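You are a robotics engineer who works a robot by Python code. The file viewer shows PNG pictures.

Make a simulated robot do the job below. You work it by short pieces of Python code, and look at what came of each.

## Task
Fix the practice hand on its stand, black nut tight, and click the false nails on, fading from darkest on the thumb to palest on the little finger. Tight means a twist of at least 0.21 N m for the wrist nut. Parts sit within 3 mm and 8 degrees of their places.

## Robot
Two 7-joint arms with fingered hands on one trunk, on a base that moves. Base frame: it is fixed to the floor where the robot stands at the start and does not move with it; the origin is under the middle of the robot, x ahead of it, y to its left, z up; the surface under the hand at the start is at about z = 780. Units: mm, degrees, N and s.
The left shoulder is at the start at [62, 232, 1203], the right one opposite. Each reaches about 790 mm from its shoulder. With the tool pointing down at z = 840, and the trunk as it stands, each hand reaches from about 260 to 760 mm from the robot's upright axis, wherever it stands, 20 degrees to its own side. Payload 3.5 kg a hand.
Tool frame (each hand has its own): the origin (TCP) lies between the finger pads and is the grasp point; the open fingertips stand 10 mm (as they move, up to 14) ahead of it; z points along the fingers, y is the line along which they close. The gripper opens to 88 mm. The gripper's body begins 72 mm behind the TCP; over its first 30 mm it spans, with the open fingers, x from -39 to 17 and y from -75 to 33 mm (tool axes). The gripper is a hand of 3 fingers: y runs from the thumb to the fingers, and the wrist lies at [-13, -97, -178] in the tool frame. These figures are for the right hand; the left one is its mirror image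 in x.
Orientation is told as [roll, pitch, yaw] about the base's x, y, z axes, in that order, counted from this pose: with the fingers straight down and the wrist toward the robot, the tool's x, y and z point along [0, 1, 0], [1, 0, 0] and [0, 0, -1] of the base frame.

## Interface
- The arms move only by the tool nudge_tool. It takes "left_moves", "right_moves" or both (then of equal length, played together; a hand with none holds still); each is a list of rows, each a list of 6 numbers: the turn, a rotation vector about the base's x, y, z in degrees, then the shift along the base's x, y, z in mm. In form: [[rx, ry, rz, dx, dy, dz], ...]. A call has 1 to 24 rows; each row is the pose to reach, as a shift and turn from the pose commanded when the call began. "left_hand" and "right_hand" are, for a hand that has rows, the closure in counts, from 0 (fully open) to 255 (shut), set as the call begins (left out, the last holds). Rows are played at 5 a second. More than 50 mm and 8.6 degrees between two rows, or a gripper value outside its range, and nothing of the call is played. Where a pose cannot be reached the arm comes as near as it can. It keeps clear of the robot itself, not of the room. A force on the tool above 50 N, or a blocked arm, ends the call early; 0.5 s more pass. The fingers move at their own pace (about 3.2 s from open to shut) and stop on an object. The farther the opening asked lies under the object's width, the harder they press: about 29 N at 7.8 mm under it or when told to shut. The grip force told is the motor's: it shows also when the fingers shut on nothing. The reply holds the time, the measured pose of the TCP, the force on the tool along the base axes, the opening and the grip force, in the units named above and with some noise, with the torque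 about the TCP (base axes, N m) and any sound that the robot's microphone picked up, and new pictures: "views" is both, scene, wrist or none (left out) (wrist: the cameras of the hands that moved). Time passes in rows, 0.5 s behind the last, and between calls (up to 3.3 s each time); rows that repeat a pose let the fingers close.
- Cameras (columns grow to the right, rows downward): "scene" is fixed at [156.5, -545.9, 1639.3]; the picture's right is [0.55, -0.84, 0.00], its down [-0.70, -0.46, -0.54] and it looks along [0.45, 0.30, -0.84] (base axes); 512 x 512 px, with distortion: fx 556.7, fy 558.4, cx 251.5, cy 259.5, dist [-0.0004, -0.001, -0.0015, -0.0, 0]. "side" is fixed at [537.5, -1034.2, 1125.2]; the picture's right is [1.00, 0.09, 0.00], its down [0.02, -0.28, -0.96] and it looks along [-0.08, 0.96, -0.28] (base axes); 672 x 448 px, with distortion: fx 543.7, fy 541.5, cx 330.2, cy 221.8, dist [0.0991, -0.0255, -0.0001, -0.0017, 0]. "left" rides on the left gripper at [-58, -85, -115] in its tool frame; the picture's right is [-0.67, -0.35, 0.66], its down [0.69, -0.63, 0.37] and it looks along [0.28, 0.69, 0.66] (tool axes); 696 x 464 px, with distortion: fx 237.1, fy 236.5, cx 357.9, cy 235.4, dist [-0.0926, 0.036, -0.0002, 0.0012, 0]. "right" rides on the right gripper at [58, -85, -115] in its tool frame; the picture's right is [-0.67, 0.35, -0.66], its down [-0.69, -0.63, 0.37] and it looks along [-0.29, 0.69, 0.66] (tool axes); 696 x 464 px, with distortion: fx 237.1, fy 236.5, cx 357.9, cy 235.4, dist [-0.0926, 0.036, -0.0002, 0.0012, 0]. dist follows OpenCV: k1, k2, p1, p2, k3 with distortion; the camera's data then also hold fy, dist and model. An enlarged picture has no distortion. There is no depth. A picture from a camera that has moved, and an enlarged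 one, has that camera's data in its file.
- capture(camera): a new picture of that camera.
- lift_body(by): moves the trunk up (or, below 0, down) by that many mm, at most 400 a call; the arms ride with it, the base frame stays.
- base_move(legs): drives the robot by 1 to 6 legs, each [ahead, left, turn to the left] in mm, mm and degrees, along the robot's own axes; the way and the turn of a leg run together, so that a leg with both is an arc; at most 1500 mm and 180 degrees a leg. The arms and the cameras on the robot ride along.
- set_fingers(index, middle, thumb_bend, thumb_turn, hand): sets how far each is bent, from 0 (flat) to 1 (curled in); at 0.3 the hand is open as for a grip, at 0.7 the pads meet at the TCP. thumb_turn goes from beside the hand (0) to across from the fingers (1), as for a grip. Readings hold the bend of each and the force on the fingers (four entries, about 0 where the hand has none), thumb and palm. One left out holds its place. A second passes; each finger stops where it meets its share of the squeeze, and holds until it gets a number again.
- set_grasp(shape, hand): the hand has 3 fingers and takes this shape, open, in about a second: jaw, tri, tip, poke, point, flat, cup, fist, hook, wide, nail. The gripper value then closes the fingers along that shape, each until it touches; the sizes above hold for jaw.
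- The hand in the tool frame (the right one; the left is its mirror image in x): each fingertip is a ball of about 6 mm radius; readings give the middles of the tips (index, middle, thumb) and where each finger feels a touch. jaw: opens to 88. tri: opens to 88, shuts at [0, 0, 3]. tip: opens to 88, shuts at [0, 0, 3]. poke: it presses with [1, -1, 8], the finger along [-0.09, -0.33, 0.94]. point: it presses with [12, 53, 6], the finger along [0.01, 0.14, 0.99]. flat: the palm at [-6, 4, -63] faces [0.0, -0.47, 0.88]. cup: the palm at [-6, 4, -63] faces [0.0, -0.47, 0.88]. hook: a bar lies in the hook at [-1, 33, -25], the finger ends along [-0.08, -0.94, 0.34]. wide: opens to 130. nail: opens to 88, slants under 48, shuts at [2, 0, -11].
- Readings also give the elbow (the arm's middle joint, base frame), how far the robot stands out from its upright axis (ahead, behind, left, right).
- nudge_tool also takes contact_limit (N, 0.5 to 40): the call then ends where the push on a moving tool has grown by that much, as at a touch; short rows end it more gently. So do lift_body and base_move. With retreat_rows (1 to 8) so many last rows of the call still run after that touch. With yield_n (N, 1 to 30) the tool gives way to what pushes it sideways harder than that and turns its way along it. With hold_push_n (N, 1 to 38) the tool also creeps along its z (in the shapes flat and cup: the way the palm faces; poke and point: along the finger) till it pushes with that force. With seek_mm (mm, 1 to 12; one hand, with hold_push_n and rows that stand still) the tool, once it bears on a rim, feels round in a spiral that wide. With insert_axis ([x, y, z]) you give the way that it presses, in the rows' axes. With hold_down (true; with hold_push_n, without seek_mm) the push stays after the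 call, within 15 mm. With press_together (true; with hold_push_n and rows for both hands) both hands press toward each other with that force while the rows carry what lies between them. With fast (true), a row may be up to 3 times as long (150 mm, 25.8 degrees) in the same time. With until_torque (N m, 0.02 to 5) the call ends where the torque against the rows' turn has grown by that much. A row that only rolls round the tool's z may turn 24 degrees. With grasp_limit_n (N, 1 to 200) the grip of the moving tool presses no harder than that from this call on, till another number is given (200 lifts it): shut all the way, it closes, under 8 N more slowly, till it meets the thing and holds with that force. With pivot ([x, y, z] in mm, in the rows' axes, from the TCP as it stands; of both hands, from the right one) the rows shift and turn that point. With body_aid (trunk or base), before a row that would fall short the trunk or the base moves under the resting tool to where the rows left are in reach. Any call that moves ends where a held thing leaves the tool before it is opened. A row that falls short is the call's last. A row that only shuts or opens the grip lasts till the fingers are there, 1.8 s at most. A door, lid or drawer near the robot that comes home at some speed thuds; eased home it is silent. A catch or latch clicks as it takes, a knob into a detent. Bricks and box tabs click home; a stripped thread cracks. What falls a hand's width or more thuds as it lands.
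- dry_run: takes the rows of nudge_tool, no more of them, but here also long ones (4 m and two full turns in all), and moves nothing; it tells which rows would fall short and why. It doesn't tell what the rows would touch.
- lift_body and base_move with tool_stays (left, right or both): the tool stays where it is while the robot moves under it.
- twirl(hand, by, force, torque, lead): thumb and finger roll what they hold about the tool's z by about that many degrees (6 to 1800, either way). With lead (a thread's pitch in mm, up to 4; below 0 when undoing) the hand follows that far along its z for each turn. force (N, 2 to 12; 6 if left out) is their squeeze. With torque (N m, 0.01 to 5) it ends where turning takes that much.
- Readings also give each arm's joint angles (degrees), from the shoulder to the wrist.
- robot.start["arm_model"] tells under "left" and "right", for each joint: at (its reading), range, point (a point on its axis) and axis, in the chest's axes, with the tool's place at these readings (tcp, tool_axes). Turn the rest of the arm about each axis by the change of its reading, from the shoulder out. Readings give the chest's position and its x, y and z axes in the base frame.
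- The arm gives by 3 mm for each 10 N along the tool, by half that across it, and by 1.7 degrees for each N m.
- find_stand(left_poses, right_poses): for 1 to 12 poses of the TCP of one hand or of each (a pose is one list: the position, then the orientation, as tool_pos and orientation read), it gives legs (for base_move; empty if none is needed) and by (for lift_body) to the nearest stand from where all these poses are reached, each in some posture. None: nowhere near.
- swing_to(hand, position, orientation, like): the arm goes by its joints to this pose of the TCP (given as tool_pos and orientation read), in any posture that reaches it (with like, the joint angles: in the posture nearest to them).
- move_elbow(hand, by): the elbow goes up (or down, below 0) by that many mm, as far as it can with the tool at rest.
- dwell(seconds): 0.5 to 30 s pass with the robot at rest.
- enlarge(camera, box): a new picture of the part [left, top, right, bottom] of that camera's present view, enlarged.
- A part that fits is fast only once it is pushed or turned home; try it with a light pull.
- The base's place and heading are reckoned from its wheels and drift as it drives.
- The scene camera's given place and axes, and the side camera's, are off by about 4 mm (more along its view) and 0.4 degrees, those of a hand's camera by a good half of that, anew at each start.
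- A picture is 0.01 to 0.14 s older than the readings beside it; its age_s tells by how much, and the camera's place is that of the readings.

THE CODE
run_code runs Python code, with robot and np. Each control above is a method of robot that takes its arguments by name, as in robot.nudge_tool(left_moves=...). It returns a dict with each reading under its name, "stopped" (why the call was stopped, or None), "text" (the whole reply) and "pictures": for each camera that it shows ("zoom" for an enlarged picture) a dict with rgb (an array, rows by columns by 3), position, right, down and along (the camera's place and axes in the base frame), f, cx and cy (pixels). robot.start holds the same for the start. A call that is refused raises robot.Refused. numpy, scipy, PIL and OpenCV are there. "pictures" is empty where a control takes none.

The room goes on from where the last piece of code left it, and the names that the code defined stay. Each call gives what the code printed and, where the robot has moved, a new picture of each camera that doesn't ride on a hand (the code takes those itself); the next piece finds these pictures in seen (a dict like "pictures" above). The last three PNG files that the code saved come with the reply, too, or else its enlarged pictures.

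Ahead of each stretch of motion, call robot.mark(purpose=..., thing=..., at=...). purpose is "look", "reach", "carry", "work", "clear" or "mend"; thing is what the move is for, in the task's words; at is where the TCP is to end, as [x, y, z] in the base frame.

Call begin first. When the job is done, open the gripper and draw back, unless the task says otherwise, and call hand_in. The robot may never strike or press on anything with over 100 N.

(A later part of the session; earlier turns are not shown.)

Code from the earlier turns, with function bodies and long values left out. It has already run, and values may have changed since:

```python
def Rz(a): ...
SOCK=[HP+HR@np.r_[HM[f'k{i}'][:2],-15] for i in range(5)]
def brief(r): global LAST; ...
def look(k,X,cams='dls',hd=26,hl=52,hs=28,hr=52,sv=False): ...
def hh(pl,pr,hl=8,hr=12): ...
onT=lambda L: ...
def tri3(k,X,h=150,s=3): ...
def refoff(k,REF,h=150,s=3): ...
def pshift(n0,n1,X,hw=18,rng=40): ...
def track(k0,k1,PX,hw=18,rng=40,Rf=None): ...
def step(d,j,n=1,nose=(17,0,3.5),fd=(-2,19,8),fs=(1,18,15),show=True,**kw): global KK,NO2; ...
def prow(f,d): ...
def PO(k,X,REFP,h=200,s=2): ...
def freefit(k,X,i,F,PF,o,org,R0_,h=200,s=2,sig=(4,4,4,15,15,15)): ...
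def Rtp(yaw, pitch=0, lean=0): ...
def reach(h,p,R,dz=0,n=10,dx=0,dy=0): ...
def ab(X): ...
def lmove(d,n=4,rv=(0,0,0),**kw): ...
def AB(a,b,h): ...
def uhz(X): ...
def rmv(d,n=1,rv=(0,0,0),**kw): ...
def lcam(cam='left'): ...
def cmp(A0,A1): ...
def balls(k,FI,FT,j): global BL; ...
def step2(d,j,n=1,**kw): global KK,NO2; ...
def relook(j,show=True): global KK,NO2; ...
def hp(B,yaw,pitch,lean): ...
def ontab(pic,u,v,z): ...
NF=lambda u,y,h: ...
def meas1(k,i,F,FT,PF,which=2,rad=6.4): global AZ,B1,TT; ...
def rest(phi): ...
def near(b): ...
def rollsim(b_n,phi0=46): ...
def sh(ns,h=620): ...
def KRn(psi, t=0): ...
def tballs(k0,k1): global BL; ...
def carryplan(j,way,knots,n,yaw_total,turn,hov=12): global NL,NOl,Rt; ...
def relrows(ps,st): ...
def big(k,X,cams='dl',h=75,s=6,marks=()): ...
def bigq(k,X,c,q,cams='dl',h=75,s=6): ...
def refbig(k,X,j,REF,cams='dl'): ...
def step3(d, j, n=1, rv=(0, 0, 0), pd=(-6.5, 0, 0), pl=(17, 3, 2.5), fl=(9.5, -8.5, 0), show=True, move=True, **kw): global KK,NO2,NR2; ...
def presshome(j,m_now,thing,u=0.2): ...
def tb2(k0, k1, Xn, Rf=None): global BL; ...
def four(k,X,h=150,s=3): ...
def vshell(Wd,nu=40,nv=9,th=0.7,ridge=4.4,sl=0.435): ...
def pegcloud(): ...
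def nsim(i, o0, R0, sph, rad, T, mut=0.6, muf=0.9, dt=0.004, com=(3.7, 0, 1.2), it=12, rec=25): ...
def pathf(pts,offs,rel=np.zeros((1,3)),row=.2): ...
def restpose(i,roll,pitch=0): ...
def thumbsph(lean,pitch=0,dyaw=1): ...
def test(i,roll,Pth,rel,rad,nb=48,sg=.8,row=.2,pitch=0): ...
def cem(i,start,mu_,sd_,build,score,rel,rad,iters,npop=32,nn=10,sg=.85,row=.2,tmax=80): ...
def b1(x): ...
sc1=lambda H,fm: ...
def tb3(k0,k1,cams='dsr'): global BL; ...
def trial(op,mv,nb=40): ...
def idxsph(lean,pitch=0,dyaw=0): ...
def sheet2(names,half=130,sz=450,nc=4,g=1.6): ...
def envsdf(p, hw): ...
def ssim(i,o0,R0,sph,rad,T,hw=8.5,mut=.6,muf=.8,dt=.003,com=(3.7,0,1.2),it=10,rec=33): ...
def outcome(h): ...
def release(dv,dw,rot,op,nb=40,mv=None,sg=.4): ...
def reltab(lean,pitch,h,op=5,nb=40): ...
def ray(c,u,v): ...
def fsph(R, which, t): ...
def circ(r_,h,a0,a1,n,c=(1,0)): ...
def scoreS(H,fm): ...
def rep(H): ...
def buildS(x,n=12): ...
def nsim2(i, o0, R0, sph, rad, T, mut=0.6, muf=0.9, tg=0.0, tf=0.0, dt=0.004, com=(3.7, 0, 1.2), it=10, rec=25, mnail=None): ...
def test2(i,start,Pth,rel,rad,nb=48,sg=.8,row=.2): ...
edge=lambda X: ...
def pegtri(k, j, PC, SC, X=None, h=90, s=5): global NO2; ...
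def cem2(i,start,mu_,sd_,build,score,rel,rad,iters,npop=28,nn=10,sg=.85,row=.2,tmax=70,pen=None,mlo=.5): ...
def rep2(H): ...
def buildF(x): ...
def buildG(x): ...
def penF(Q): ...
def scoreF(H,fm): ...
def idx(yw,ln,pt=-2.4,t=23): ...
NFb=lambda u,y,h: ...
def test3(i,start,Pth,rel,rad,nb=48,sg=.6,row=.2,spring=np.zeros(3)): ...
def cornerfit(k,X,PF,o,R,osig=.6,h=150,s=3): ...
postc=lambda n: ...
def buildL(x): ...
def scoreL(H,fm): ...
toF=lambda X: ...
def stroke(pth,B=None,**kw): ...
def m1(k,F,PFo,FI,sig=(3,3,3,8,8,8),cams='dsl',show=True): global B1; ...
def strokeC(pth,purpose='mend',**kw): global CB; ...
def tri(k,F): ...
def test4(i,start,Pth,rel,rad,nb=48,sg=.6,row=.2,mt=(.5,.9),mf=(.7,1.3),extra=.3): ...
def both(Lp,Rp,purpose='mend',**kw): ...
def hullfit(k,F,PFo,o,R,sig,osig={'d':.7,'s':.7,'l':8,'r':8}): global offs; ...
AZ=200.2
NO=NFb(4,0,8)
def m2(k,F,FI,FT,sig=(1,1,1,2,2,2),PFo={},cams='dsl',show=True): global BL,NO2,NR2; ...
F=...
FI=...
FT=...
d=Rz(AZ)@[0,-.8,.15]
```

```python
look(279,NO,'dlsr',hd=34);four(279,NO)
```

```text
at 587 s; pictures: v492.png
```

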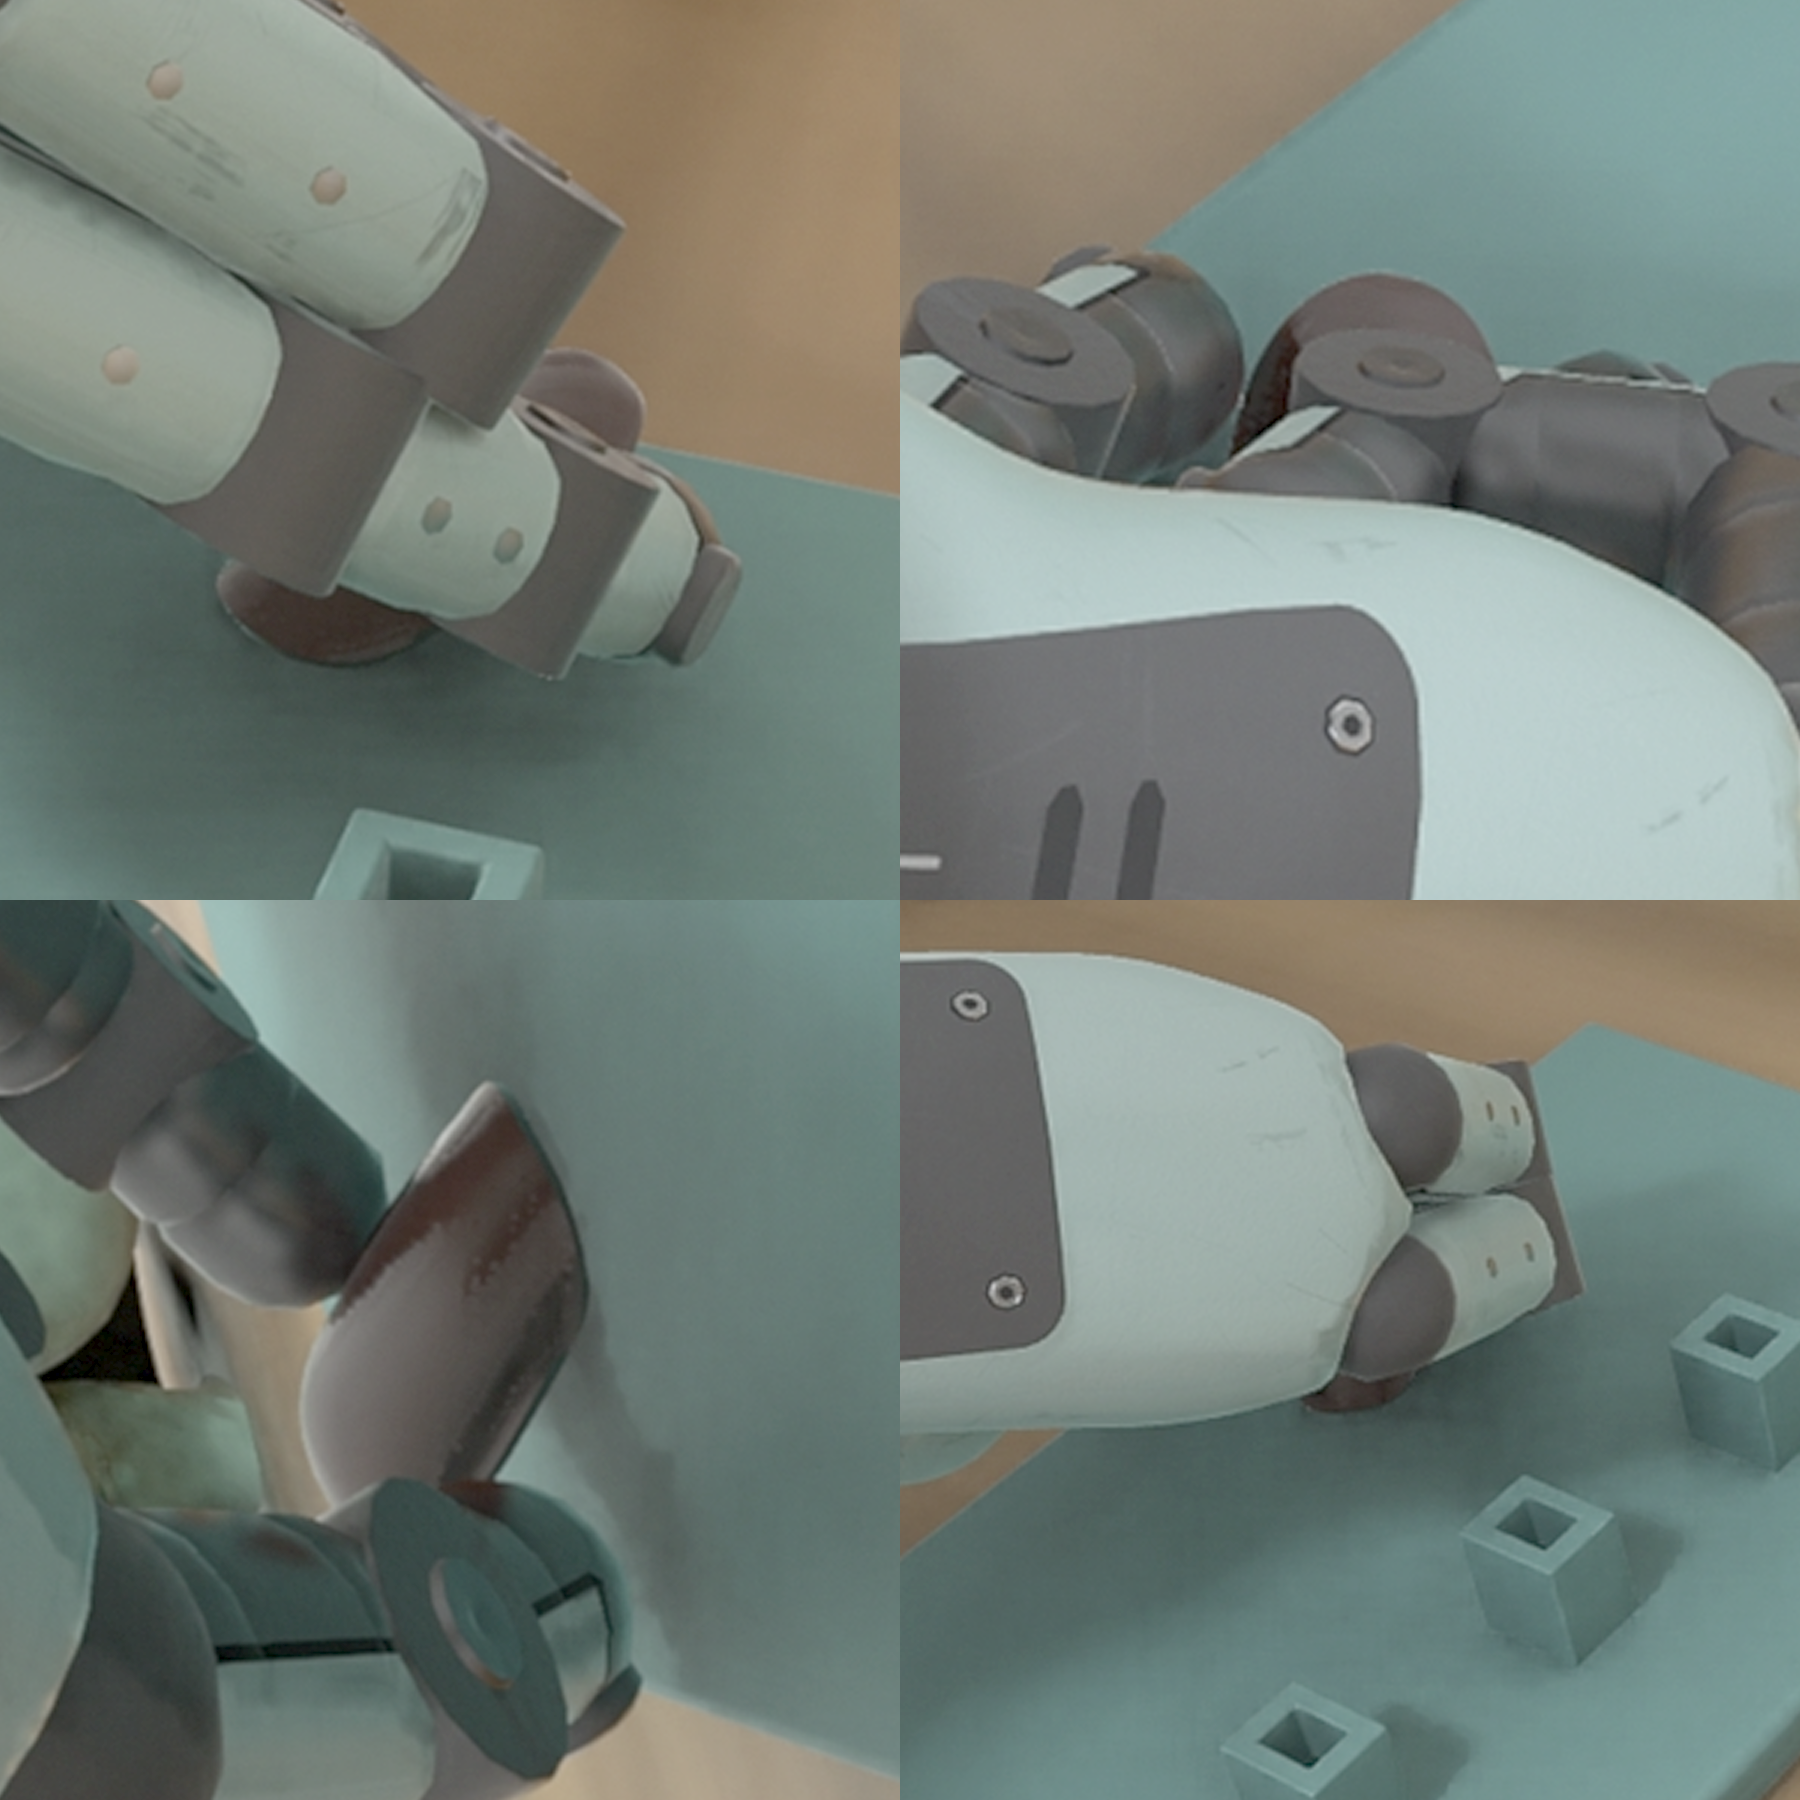

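```python
F={'d':[(565,347),(615,362),(643,405),(637,445),(217,590),(250,636),(335,667),(400,648)],
's':[(1380,273),(1320,290),(1272,340),(1243,405),(1232,450),(1440,290),(1487,345)],
'l':[(489,1080),(536,1135),(572,1215),(588,1295),(565,1370),(510,1460),(328,1500),(301,1415),(318,1338),(385,1218),(442,1137)]}
FI={'l':[(376,1153),(386,1200),(305,1306),(243,1299),(218,1285)],'d':[(655,462),(690,488),(713,528)],'s':[(1603,351),(1565,362),(1645,363)]}
FT={'l':[(450,1486),(500,1482),(555,1500),(606,1547),(630,1608),(631,1655)],'s':[(1157,254),(1207,279),(1238,324),(1245,369),(1228,419),(1189,455)]}
m2(279,F,FI,FT,sig=(1.5,1.5,.4,5,5,5))
```

```text
cost 14.8 {'d279_n': array([1.9, 0.6]), 's279_n': array([2.7, 0.6]), 'l279_n': array([-21.2,   6.1])}
nail [0.21 0.83 5.77] [ 2.03 28.57  0.21] (np.float64(5.75), np.float64(0.46)) (np.float64(6.47), np.float64(0.29))
balls rel (level frame) [[  0.23  14.09   9.07]
 [  0.61 -14.62   8.58]]
in nail [[ -1.02  14.17   1.96]
 [ -0.54 -14.54   2.68]] 
read [[ -3.16  16.23   3.64]
 [ -2.6  -12.98   4.56]] 
in tool [[ -2.31  13.93   6.35]
 [ -2.51 -14.77   5.17]]
at 587 s; pictures: v493.png
```

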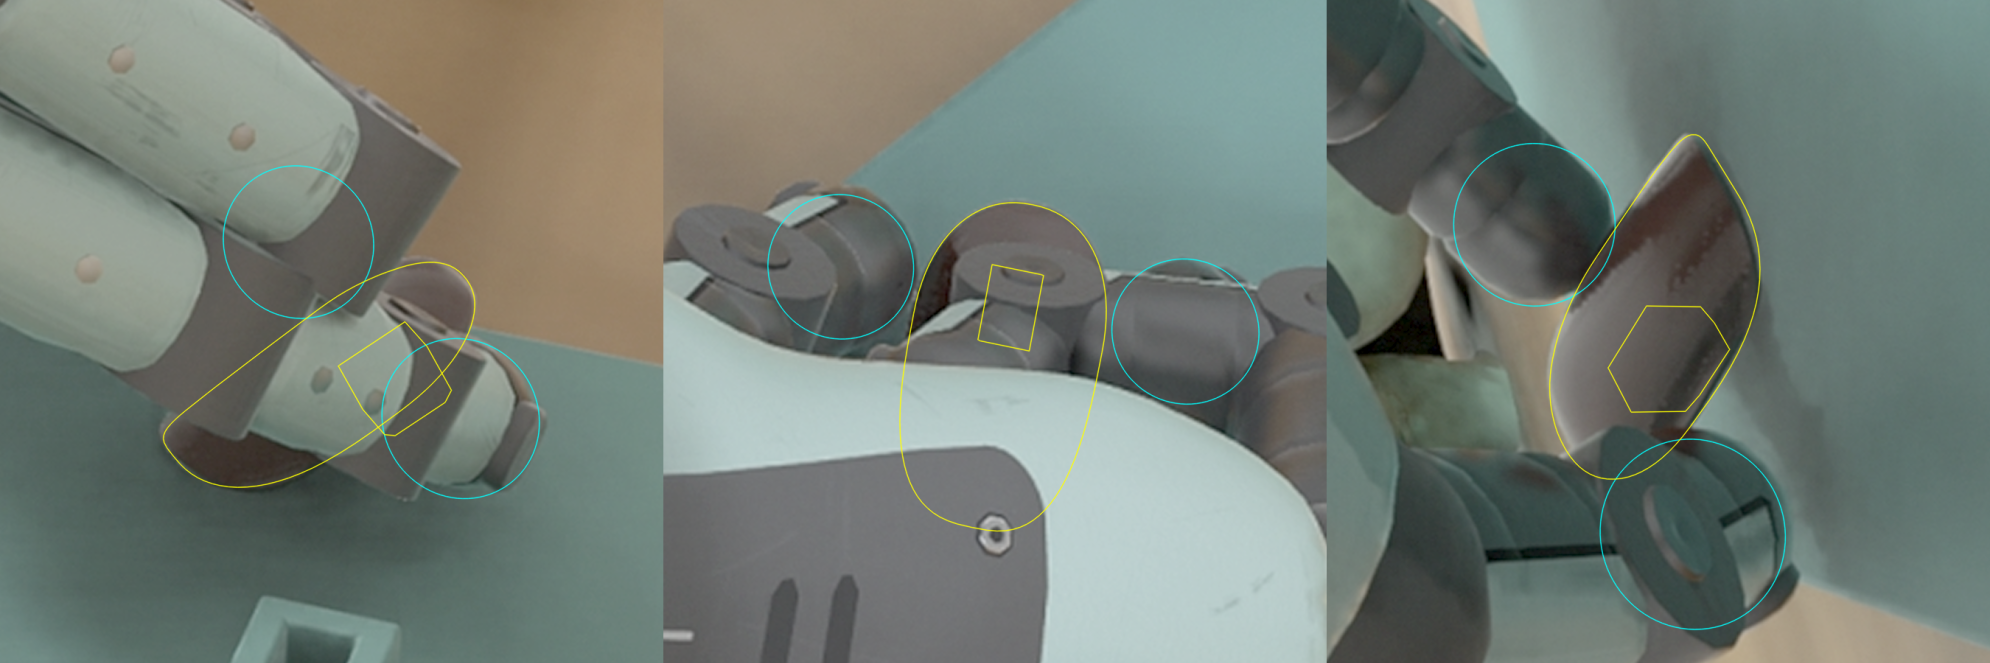

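```python
r=lmove(Rz(AZ)@[.3,-.2,-.9],2)
look(280,NO,'dlsr',hd=34);four(280,NO)
```

```text
t: 587.4 | tool_pos: [602.5, -459.4, 797.4] | orientation: [49.8, -2.3, -71.0] | wrist_force: [0.1, -1.0, 0.0] | ft_torque: [0.02, -0.02, -0.02] | finger_gap: 17.5 | gripper_force: 0.0 | finger forces: [0.2, 0.1, 0.0, 0.1, 0.0, 0.1] | fingertips: [[0.5, 15.2, 2.2], [7.3, -3.9, -39.4], [-0.1, -14.3, 1.9]] | joint angles: [37.0, 5.1, -45.4, 64.5, -12.1, -47.6, 14.6]
at 587 s; pictures: scene, side, v494.png
```

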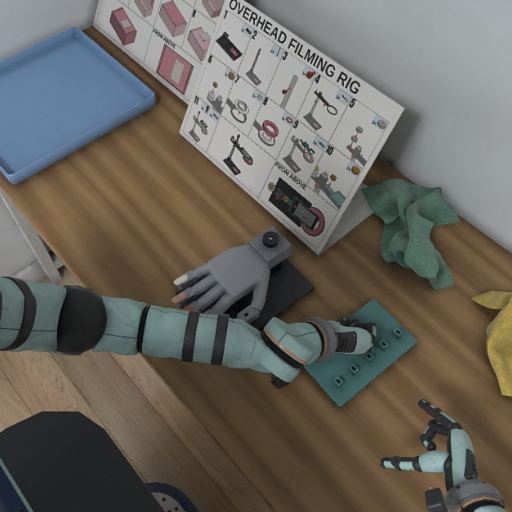

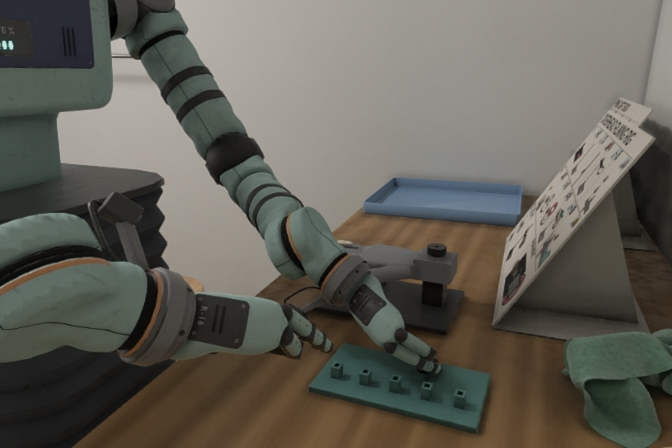

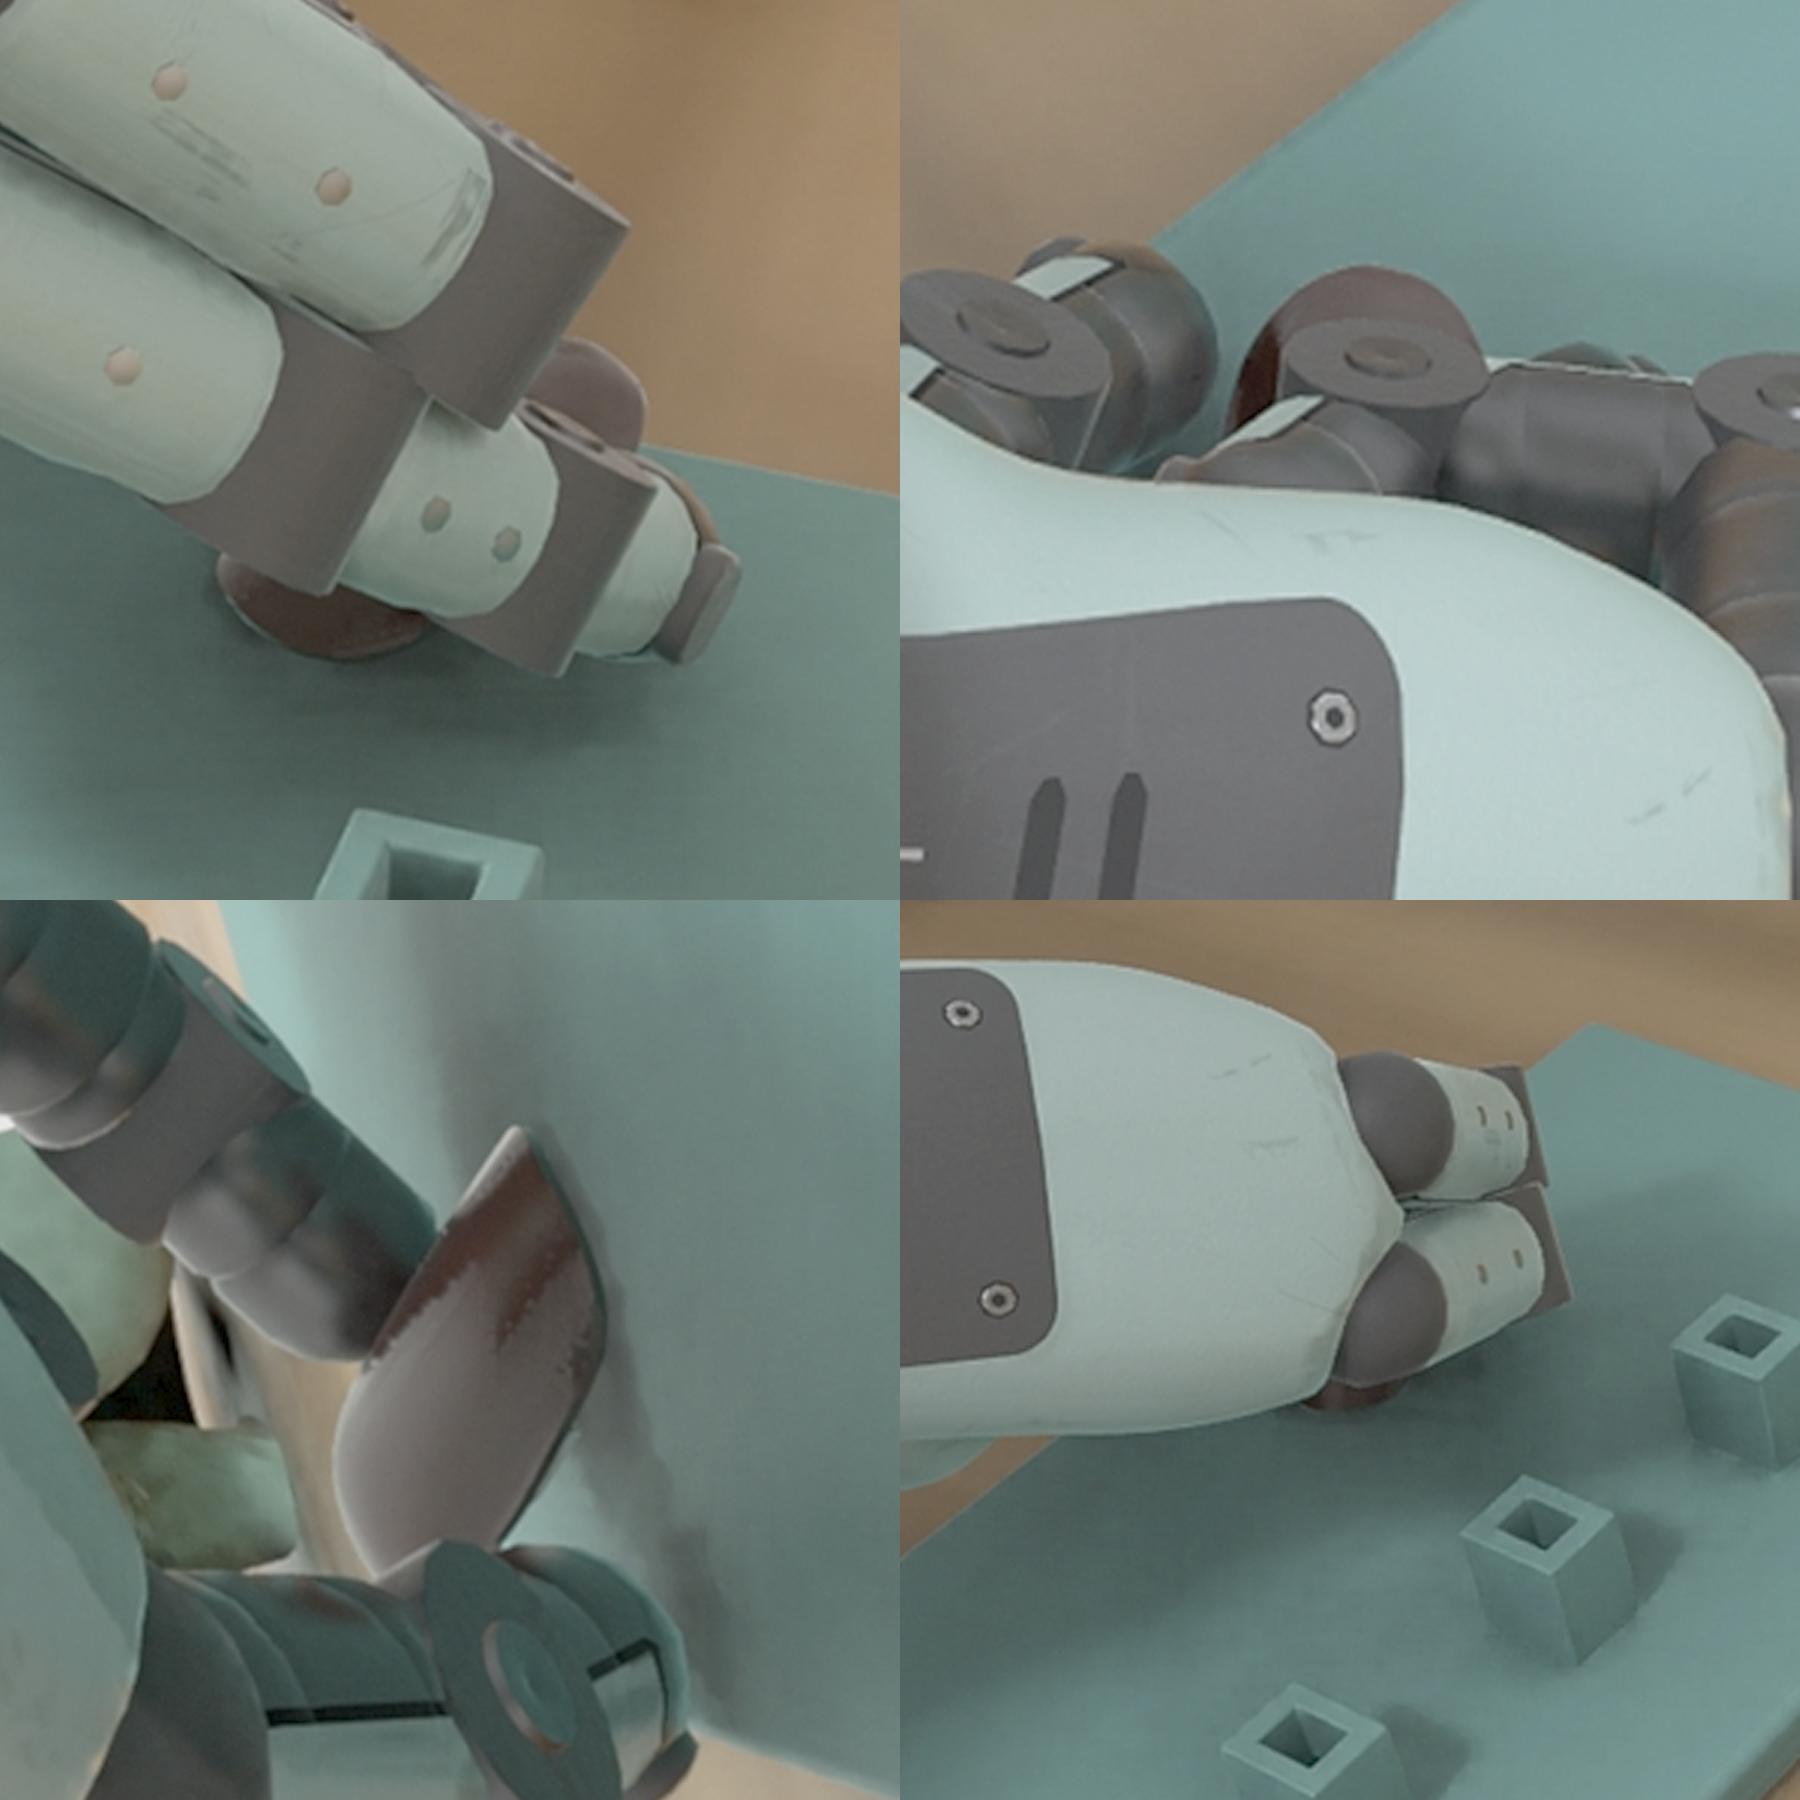

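```python
F={'d':[(575,338),(620,356),(647,400),(641,440),(217,580),(250,627),(335,660),(400,643)],
's':[(1370,265),(1310,283),(1262,333),(1234,400),(1224,440),(1430,282),(1475,338)],
'l':[(516,1125),(560,1178),(594,1258),(607,1335),(585,1410),(530,1502),(358,1552),(334,1475),(350,1395),(415,1268),(470,1184)]}
FI={'l':[(428,1207),(434,1230),(355,1361),(295,1353),(270,1339)],'d':[(655,461),(690,487),(712,526)],'s':[(1582,342),(1544,353),(1624,354)]}
FT={'l':[(510,1549),(556,1545),(610,1563),(662,1610),(686,1671),(687,1718)],'s':[(1131,245),(1181,270),(1212,315),(1219,360),(1202,410),(1163,446)]}
m2(280,F,FI,FT,sig=(1.5,1.5,.4,5,5,5),show=False)
```

```text
cost 10.8 {'d280_n': array([2. , 0.6]), 's280_n': array([2.6, 0.8]), 'l280_n': array([-12.8,  15.4])}
nail [-0.16  0.15  5.83] [ 0.15 27.78  0.96] (np.float64(5.75), np.float64(0.52)) (np.float64(6.46), np.float64(0.12))
balls rel (level frame) [[ -0.22  13.53   8.11]
 [  0.06 -15.56   7.53]]
in nail [[ -0.78  13.54   1.46]
 [ -0.7  -15.56   0.93]] 
read [[ -3.76  13.83   3.03]
 [ -3.52 -15.65   1.66]] 
in tool [[ -2.45  14.88   5.02]
 [ -2.59 -14.2    4.02]]
at 587 s; pictures: none, as the robot has not moved
```

```python
r=robot.nudge_tool(left_moves=[[0]*6],left_hand=226,grasp_limit_n=1.6);brief(r)
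look(281,NO,'dlsr',hd=34);four(281,NO)
robot.mark(purpose='carry',thing='brown false nail',at=(SOCK[0]+[0,0,8]).round().tolist())
if r['left_finger_gap']>12.5:
    r=robot.nudge_tool(left_moves=[[0,0,0,0,0,z] for z in(2,3.5,5,6,7)]);brief(r)
    NO=NFb(4,0,14);look(282,NO,'dlsr',hd=34);four(282,NO)
```

```text
t: 588.3 | tool_pos: [602.3, -459.5, 797.4] | orientation: [49.9, -2.4, -70.8] | wrist_force: [1.3, -0.4, -0.1] | mean force: [0.32, 0.04, 0.12] | ft_torque: [-0.01, 0.02, -0.03] | finger_gap: 14.6 | gripper_force: 1.2 | finger forces: [1.2, 0.0, 0.0, 0.1, 1.1, 0.0] | fingertips: [[0.8, 12.7, 2.8], [7.0, -3.8, -41.0], [-0.2, -11.8, 1.5]] | touch: [[-1.0, 8.4, 4.1], -, [-1.1, -7.4, 3.9]] | joint angles: [37.0, 5.1, -45.4, 64.5, -12.1, -47.6, 14.6]
t: 589.6 | tool_pos: [604.1, -460.1, 805.2] | orientation: [49.9, -2.4, -70.8] | wrist_force: [-0.4, 0.6, 0.5] | ft_torque: [-0.02, 0.0, -0.01] | finger_gap: 13.2 | gripper_force: 1.8 | finger forces: [1.0, 0.0, 0.0, 0.1, 1.2, 0.0] | fingertips: [[0.8, 12.7, 2.8], [6.6, -4.2, -41.6], [-0.2, -11.8, 1.5]] | touch: [[-0.8, 9.1, 6.3], -, [-0.9, -7.3, 2.3]] | joint angles: [36.9, 5.4, -45.1, 66.4, -10.6, -49.1, 13.6]
at 590 s; pictures: scene, side, v495.png, v496.png
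```

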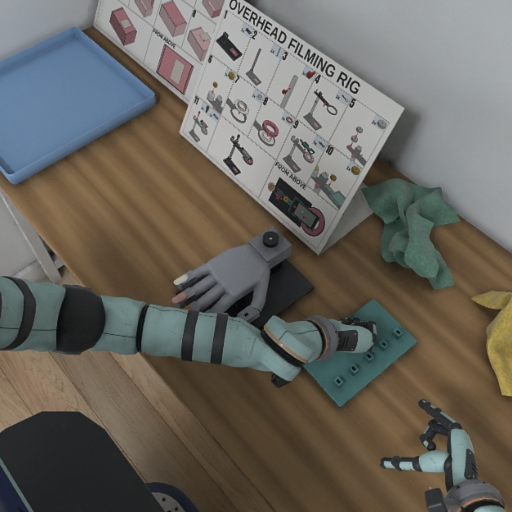

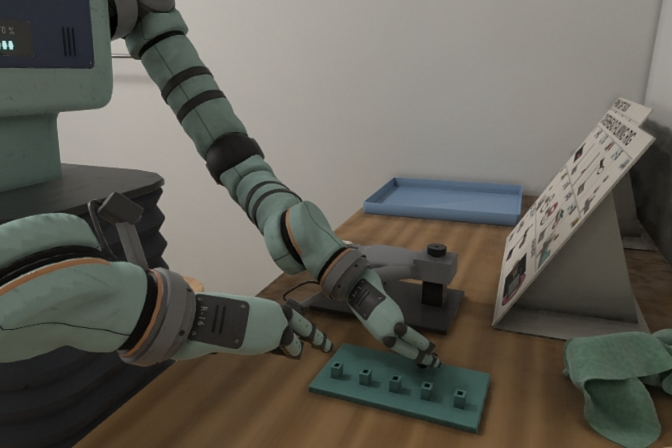

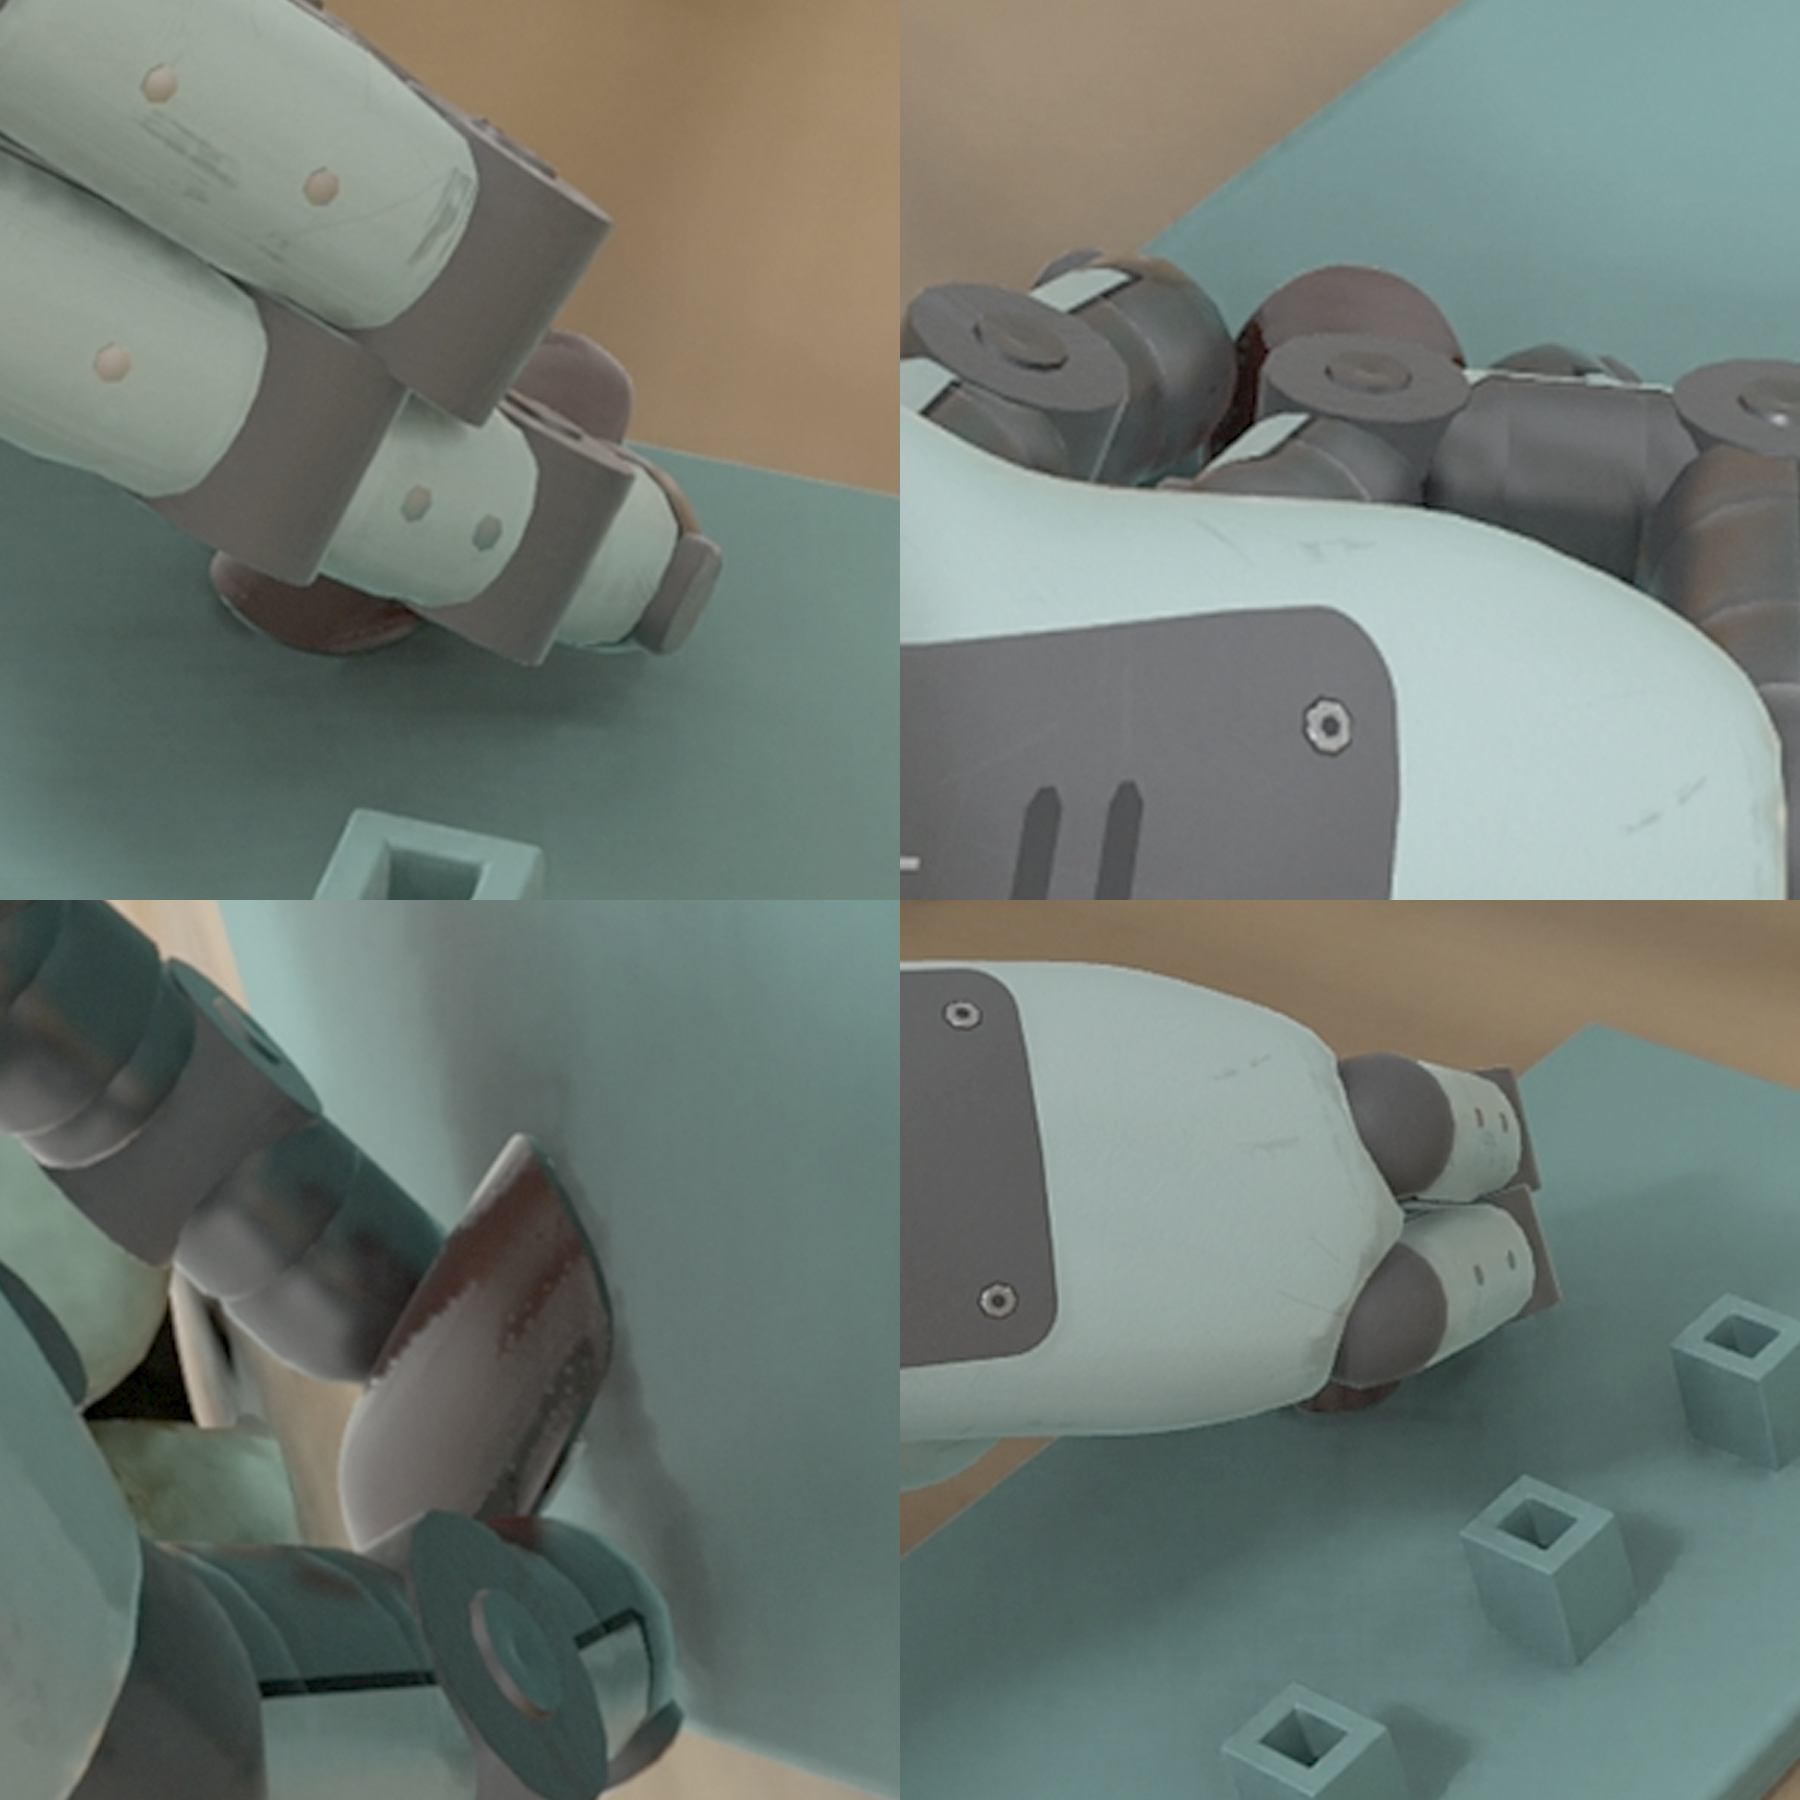

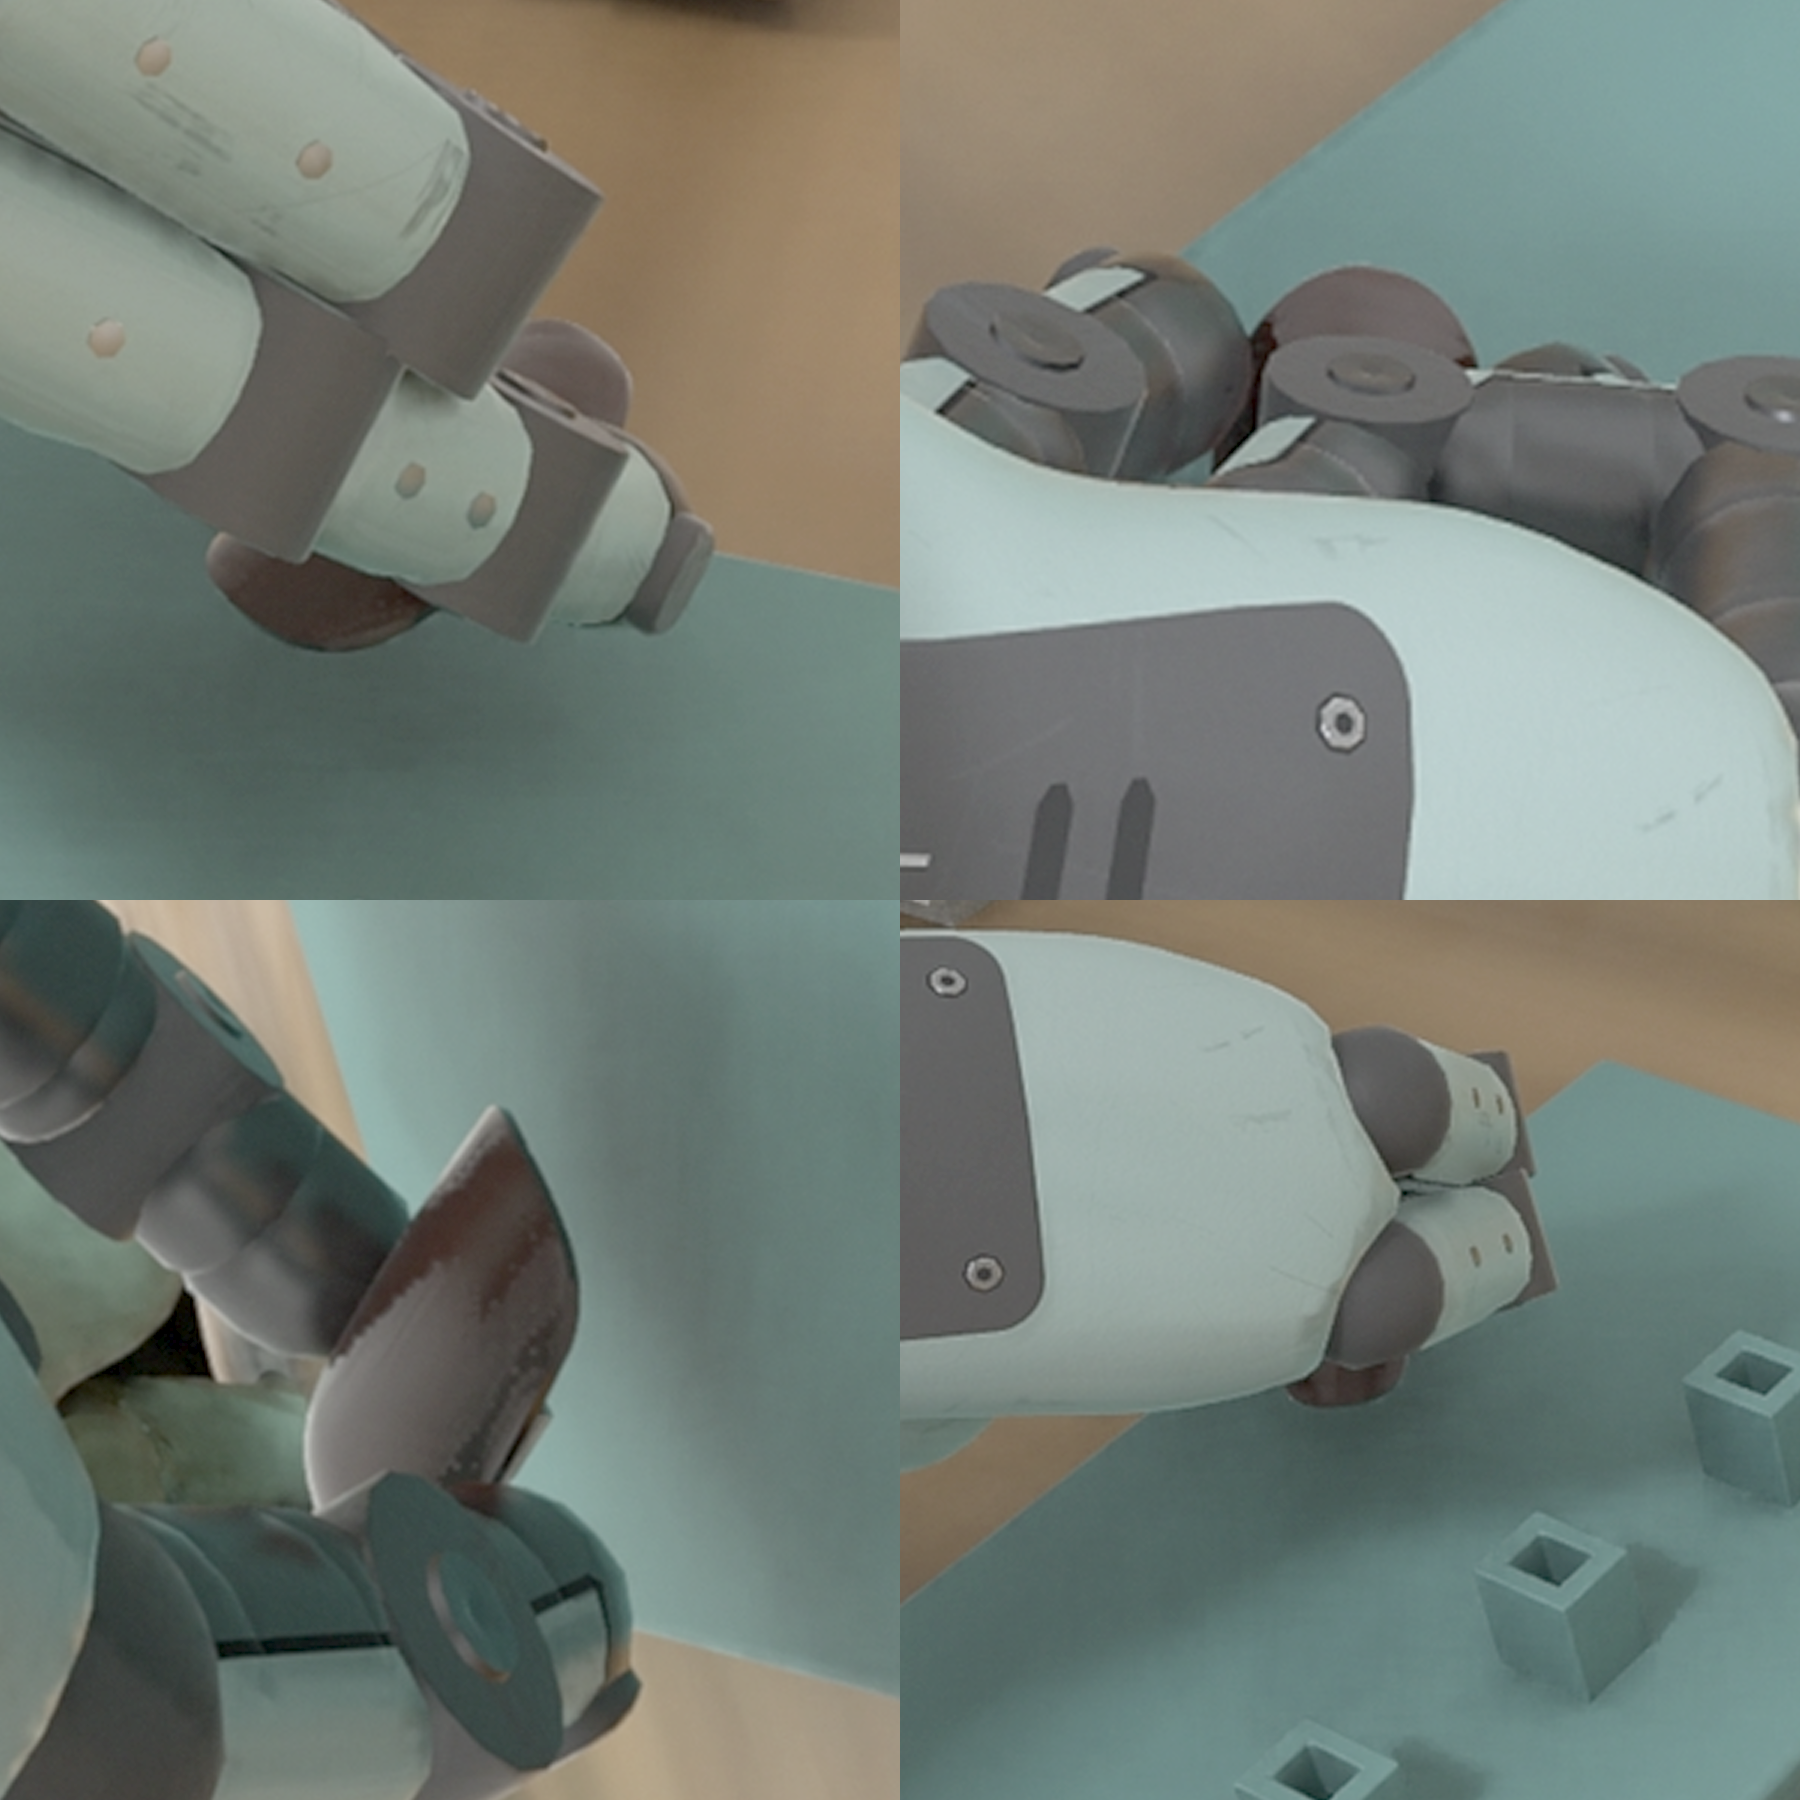

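```python
look(283,NO,'dlsr',hd=34);four(283,NO)
```

```text
at 590 s; pictures: v497.png
```

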